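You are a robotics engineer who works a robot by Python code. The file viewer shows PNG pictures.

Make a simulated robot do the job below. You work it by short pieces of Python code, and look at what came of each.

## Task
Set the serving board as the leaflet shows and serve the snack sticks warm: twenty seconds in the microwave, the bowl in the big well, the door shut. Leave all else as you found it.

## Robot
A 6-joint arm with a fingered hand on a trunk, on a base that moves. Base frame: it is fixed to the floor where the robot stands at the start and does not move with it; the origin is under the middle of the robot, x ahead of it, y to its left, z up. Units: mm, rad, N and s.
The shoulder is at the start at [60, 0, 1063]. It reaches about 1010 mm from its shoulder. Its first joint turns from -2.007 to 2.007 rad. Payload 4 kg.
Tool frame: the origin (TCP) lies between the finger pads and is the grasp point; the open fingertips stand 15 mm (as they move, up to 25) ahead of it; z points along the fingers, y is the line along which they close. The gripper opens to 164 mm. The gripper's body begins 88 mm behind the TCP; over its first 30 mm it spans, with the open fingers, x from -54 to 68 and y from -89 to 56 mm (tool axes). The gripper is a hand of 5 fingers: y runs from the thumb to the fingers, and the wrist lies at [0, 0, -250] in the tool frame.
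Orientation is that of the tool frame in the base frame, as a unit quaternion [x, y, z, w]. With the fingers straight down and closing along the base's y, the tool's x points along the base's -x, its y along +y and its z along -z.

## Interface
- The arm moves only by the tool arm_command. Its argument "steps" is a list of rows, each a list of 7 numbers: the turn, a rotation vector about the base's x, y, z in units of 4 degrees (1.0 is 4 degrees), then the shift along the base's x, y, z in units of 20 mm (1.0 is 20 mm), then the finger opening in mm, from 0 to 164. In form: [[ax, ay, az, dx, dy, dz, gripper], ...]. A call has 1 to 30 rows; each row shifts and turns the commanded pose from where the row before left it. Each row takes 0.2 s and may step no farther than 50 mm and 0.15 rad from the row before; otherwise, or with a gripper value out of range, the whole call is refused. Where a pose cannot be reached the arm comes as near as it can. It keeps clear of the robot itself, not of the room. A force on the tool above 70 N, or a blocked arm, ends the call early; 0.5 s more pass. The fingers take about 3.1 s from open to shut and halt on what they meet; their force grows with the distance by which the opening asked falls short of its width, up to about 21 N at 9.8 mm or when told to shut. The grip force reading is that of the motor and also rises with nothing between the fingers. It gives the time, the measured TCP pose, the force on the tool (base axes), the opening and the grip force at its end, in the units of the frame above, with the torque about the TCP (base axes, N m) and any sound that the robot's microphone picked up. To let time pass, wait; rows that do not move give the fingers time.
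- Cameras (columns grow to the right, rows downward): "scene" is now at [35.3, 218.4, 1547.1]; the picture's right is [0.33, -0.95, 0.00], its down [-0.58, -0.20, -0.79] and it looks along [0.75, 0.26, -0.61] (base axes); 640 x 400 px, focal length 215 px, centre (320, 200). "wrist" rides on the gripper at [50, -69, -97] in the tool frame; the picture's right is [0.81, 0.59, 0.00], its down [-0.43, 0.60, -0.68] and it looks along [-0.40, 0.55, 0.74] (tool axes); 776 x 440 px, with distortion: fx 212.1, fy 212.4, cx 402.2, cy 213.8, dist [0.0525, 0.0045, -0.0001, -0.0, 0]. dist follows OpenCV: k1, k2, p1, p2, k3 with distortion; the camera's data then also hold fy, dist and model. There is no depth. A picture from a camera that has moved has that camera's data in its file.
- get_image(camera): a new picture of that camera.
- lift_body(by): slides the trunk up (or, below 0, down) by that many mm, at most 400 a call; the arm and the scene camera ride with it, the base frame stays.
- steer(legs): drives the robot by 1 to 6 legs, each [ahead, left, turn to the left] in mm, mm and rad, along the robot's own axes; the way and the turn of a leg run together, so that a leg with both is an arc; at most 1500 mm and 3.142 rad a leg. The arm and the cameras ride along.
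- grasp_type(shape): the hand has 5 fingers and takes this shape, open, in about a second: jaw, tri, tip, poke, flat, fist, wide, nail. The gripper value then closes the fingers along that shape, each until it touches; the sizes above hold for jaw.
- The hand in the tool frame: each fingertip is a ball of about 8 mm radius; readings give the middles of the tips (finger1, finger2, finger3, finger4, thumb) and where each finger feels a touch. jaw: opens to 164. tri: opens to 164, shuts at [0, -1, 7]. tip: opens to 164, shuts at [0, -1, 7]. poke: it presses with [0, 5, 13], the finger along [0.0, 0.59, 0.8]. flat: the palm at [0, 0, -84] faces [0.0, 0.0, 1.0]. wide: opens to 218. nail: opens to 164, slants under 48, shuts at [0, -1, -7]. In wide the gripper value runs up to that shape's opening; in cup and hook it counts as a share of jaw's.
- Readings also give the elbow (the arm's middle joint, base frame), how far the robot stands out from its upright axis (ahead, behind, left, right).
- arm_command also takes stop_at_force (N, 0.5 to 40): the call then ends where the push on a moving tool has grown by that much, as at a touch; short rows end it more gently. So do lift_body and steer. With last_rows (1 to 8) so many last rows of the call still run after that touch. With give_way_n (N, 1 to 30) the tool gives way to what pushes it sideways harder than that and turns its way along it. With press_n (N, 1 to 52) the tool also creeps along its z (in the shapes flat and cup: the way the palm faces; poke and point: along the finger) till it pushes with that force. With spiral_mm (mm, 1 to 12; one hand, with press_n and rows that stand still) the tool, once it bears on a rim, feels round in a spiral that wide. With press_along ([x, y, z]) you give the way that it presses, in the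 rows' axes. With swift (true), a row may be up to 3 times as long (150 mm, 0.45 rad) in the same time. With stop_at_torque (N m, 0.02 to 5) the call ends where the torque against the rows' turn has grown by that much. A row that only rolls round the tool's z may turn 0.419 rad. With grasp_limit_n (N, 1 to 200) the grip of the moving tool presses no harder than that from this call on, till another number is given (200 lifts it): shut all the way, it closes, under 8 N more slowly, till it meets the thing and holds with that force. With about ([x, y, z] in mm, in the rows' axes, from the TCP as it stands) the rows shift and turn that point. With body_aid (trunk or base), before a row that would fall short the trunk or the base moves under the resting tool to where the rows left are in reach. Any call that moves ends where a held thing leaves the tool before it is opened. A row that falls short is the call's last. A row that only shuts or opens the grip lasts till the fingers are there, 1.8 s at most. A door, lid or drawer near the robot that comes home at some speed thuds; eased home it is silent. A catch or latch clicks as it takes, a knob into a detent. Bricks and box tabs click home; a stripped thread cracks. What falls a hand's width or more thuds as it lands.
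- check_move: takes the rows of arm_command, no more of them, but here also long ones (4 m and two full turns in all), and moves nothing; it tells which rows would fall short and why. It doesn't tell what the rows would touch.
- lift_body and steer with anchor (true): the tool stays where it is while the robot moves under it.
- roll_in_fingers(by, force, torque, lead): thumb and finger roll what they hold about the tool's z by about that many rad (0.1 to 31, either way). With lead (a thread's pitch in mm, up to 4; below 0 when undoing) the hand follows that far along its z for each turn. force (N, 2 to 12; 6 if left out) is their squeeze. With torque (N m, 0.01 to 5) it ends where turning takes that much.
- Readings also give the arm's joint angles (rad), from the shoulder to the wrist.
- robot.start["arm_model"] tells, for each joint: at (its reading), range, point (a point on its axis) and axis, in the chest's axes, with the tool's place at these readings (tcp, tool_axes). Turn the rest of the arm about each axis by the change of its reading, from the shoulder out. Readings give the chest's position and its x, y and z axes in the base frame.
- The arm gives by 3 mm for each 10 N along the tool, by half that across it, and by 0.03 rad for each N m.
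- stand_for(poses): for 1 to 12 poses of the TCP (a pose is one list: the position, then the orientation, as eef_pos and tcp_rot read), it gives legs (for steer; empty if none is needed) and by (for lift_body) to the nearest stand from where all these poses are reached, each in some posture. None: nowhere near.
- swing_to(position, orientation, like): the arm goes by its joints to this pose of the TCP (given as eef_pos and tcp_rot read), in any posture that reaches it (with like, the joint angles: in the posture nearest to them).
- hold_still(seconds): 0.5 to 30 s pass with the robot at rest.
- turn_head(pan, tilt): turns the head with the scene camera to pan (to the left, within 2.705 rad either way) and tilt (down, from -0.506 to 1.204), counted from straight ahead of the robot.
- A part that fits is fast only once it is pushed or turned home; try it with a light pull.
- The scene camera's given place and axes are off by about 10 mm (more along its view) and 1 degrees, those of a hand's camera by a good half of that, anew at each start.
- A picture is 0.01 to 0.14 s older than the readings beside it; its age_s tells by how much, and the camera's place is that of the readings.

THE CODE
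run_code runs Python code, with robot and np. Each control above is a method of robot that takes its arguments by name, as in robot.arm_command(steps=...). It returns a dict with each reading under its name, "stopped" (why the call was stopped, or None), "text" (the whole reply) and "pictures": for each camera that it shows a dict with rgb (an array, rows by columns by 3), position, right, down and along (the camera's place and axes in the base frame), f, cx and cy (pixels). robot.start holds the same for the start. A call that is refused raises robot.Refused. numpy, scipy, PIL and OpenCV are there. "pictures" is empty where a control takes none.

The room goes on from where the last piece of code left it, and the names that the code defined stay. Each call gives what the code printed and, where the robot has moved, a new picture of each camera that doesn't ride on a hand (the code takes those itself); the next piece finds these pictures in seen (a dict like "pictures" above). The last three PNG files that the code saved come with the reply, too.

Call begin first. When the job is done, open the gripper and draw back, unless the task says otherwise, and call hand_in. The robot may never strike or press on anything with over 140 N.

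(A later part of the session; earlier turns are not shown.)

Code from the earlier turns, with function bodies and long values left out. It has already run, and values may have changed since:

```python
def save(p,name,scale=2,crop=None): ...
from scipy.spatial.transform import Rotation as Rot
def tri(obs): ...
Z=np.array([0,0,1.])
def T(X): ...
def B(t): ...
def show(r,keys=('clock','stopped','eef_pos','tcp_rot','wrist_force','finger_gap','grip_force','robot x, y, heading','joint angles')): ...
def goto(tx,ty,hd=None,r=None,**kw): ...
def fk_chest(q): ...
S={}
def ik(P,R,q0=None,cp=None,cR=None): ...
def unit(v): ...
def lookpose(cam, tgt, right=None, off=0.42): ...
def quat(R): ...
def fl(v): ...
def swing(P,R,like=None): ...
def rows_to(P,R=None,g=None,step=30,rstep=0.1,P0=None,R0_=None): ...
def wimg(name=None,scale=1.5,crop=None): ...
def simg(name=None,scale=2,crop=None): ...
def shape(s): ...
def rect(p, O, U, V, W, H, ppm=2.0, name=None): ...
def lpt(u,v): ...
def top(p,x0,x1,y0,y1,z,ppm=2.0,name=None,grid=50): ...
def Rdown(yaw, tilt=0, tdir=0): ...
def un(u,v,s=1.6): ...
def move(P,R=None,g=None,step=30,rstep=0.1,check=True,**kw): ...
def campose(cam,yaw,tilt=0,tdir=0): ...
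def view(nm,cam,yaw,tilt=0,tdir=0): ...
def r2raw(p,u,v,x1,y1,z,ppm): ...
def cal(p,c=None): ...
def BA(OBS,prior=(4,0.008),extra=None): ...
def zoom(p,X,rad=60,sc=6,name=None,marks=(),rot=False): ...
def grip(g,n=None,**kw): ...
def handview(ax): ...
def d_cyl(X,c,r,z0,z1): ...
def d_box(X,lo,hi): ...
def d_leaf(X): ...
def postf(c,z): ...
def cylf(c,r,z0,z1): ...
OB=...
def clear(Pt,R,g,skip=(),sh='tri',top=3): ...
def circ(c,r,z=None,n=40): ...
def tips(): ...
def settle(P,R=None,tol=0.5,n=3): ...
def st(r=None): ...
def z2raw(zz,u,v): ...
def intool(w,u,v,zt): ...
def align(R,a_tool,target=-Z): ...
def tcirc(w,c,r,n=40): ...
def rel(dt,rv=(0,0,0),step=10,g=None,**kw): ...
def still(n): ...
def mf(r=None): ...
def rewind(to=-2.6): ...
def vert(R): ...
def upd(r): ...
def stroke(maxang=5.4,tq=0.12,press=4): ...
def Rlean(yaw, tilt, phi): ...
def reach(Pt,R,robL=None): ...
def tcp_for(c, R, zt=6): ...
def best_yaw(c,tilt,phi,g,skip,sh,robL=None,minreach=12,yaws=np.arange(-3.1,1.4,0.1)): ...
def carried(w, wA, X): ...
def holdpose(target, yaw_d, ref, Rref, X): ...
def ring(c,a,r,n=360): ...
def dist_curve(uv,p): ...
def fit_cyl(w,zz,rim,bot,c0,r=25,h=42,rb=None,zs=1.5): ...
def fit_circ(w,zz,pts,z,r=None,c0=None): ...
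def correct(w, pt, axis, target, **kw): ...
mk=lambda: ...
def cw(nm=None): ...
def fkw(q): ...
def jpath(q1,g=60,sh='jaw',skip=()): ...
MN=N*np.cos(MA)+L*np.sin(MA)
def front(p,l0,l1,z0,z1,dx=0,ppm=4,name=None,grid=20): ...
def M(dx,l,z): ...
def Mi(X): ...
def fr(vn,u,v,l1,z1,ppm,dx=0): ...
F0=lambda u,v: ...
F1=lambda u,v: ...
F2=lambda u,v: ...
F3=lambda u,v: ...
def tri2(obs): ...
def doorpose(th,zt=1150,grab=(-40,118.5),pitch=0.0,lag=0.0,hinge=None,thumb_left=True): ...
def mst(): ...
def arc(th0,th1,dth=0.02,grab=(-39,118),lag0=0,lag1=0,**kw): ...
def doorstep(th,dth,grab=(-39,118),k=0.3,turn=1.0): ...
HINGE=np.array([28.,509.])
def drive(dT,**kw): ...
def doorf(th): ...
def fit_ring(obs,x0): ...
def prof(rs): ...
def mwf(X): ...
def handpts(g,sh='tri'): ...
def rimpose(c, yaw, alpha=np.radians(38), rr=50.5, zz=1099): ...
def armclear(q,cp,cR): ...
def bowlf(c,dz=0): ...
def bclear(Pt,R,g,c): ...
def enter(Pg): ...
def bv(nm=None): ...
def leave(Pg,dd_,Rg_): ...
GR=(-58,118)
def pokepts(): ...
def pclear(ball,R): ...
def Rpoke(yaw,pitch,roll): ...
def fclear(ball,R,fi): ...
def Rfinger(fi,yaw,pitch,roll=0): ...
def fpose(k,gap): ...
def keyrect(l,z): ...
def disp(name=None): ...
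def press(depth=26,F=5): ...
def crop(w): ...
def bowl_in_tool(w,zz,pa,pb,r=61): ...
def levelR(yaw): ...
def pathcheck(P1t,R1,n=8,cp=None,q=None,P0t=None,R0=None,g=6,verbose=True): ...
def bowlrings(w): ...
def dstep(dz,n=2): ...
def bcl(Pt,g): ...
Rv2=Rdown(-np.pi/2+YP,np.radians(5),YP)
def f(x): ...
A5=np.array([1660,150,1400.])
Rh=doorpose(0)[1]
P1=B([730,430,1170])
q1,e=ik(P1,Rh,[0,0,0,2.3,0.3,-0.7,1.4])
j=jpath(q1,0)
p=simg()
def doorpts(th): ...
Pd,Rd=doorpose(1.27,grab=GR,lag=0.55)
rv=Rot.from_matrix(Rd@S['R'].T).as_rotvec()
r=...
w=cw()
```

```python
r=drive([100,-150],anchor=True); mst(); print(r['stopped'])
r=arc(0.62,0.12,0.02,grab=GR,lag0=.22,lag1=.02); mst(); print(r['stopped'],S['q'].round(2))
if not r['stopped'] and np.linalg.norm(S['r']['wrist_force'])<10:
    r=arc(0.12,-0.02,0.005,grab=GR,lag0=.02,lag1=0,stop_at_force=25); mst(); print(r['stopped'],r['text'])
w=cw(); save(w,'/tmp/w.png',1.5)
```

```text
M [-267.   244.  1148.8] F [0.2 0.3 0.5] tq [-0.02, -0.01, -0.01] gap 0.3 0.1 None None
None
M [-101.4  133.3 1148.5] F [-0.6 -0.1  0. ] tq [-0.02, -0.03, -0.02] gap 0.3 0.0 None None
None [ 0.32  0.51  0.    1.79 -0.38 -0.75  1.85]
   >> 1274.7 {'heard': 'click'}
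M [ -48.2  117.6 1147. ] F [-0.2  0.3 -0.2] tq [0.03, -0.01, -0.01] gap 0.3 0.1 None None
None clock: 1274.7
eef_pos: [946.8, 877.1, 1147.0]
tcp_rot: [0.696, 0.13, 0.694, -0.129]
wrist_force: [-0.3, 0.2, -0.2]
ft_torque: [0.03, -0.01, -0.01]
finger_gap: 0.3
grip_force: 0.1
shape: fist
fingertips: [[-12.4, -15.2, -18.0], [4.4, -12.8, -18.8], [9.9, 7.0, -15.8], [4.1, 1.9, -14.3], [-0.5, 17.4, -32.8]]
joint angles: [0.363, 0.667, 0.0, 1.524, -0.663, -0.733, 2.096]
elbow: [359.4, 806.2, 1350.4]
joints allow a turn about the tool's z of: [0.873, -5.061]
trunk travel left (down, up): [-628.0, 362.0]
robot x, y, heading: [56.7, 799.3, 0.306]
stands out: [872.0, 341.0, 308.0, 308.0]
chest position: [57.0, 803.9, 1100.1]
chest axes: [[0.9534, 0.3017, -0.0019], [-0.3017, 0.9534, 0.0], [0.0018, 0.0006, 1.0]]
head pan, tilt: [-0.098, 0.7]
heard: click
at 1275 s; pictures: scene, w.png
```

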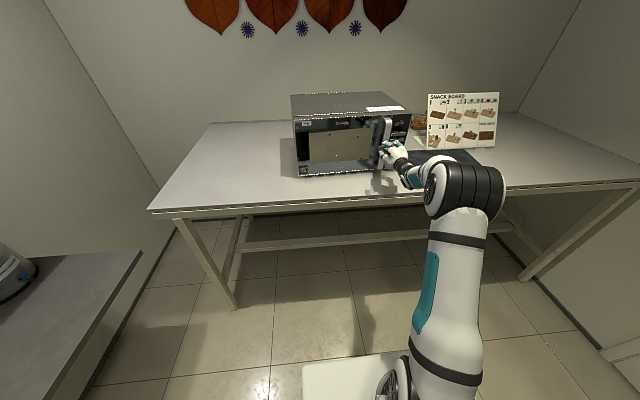

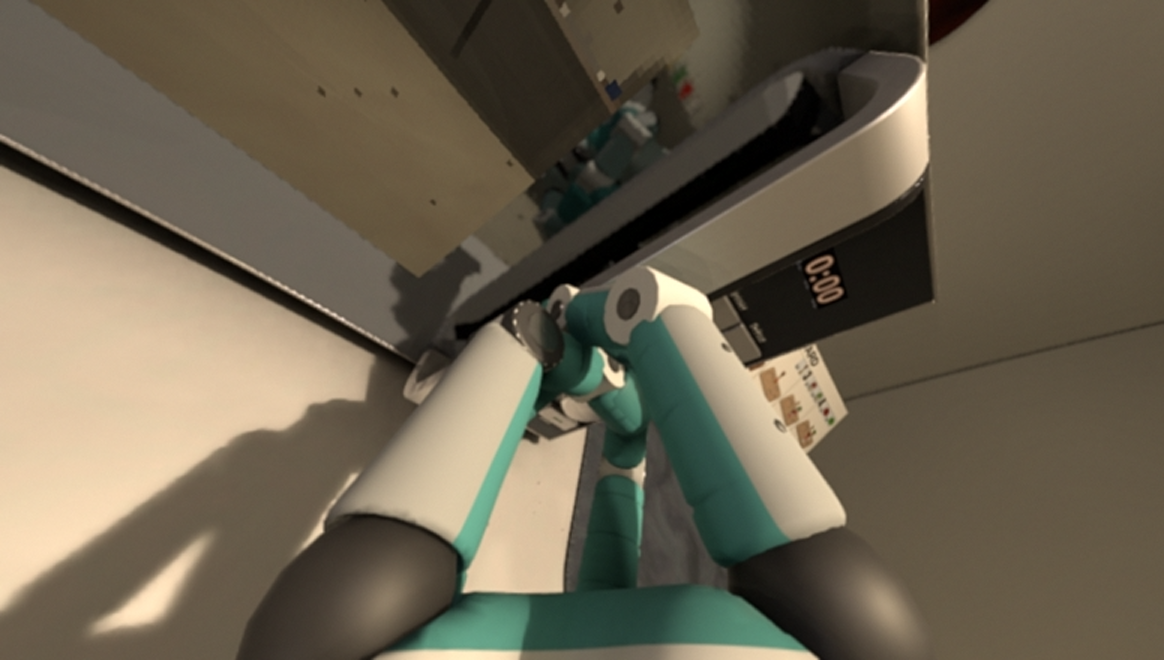

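```python
r=move(S['p']+MN*12,step=1.5,stop_at_force=5,check=False); mst()
r=move(M(-230,118,1200),step=25); mst()
OB['door']=doorf(0)
r=drive([-60,-150]); print(r['stopped'],T(S['p']))
r=upd(robot.lift_body(by=250.)); print(T(S['p']))
shape('jaw'); grip(164); st()
print(clear(T(S['p']),S['R'],164))
p=simg('/tmp/s.png',2.2,(180,90,560,330))
w=cw(); save(w,'/tmp/w.png',1.5)
save(robot.start['pictures']['scene'],'/tmp/z.png',2)
```

```text
>> 1277.2 {'stopped in row 7': "the force on the tool changed by as much as was asked; the commanded pose now lies on the row's line, as far along as the tool got"}
STOPPED stopped in row 7: the force on the tool changed by as much as was asked; the commanded pose now lies on the row's line, as far along as the tool got
M [ -42.3  117.3 1148.3] F [-1.6  0.6 -0.5] tq [0.0, 0.0, 0.0] gap 0.3 0.1 None stopped in row 7: the force on the tool changed by as much as was asked; the commanded pose now lies on the row's line, as far along as the tool got
M [-229.1  120.8 1201.7] F [0.7 0.2 0.1] tq [0.0, -0.03, -0.01] gap 0.3 0.1 None None
None [ 925.429  397.338 1201.4  ]
[ 926.473  397.324 1452.   ]
T [ 926.4  397.4 1452.4] F [-0.4  0.5  0.5] tq [-0.04, 0.02, -0.01] gap 163.5 gf 0.0 stop None {}
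[(262.6, 'door', 'f4g'), (275.0, 'mw', 'f4g'), (352.2, 'table', 'f4')]
at 1287 s; pictures: scene, s.png, w.png, z.png
```

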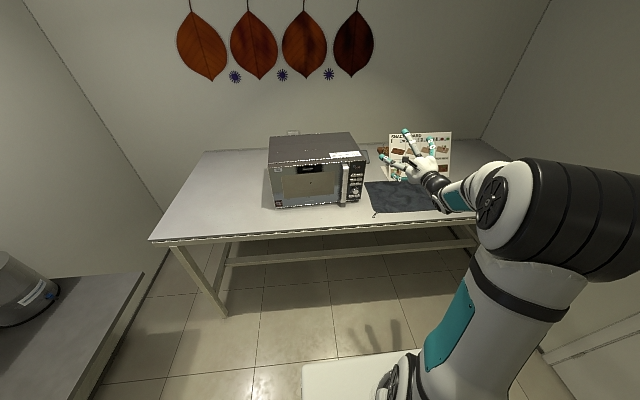

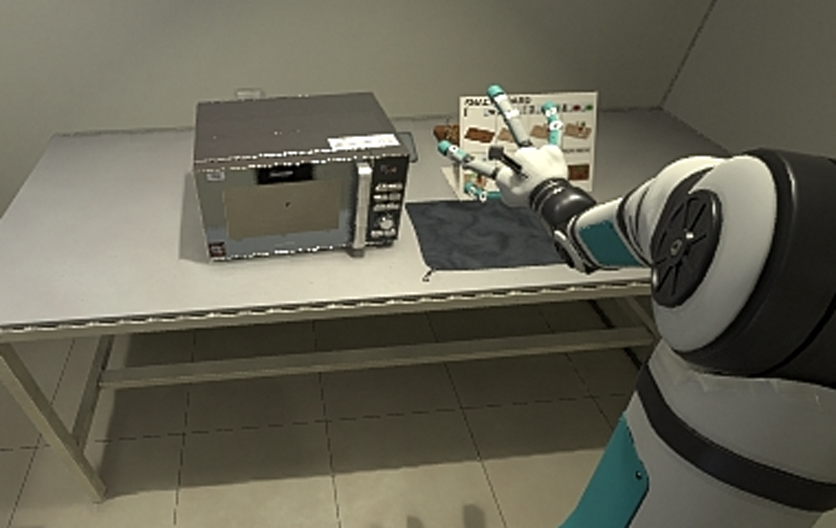

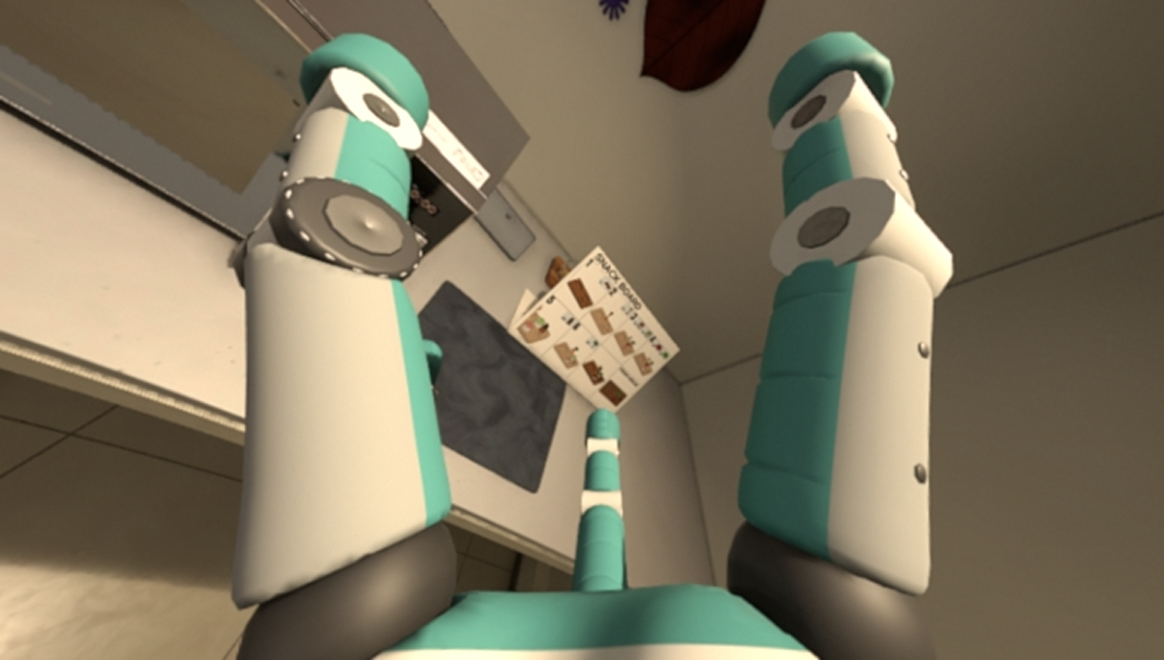

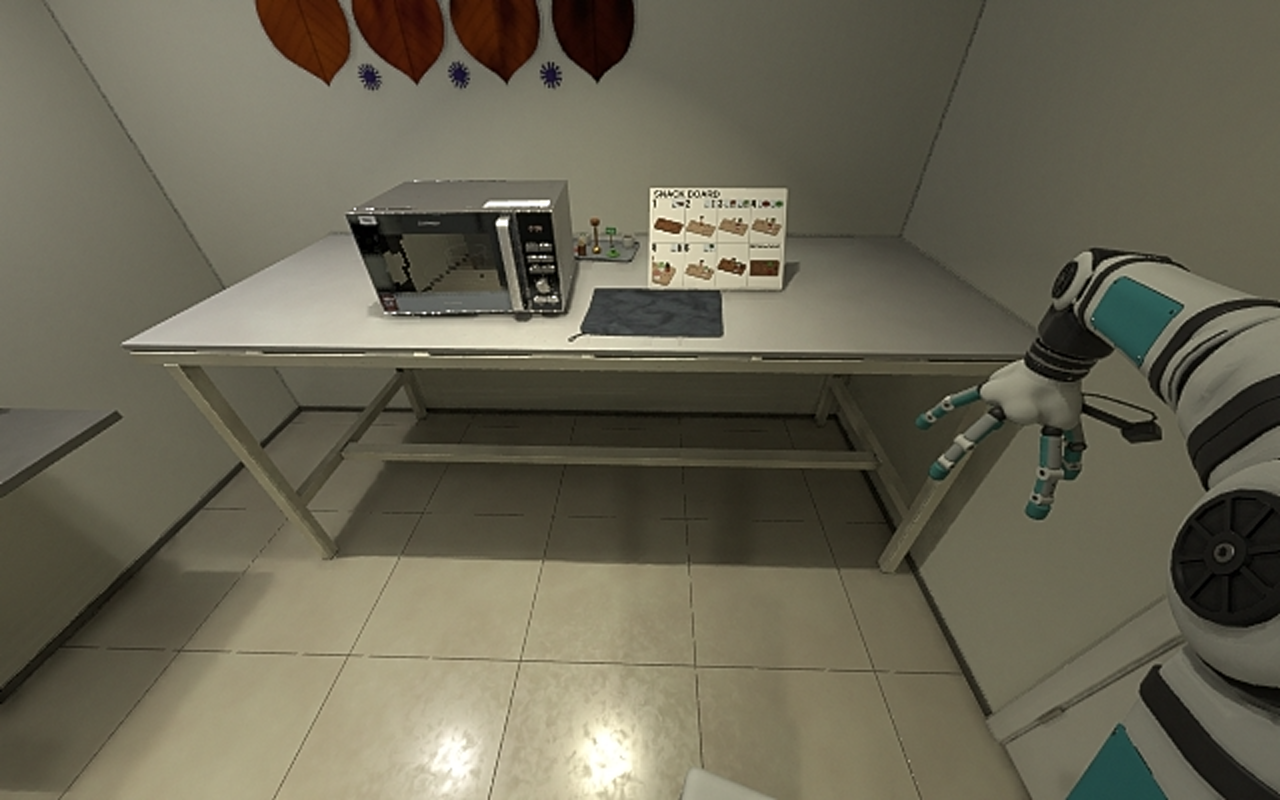

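Request:
hand_in()

```text
Handed in.
```

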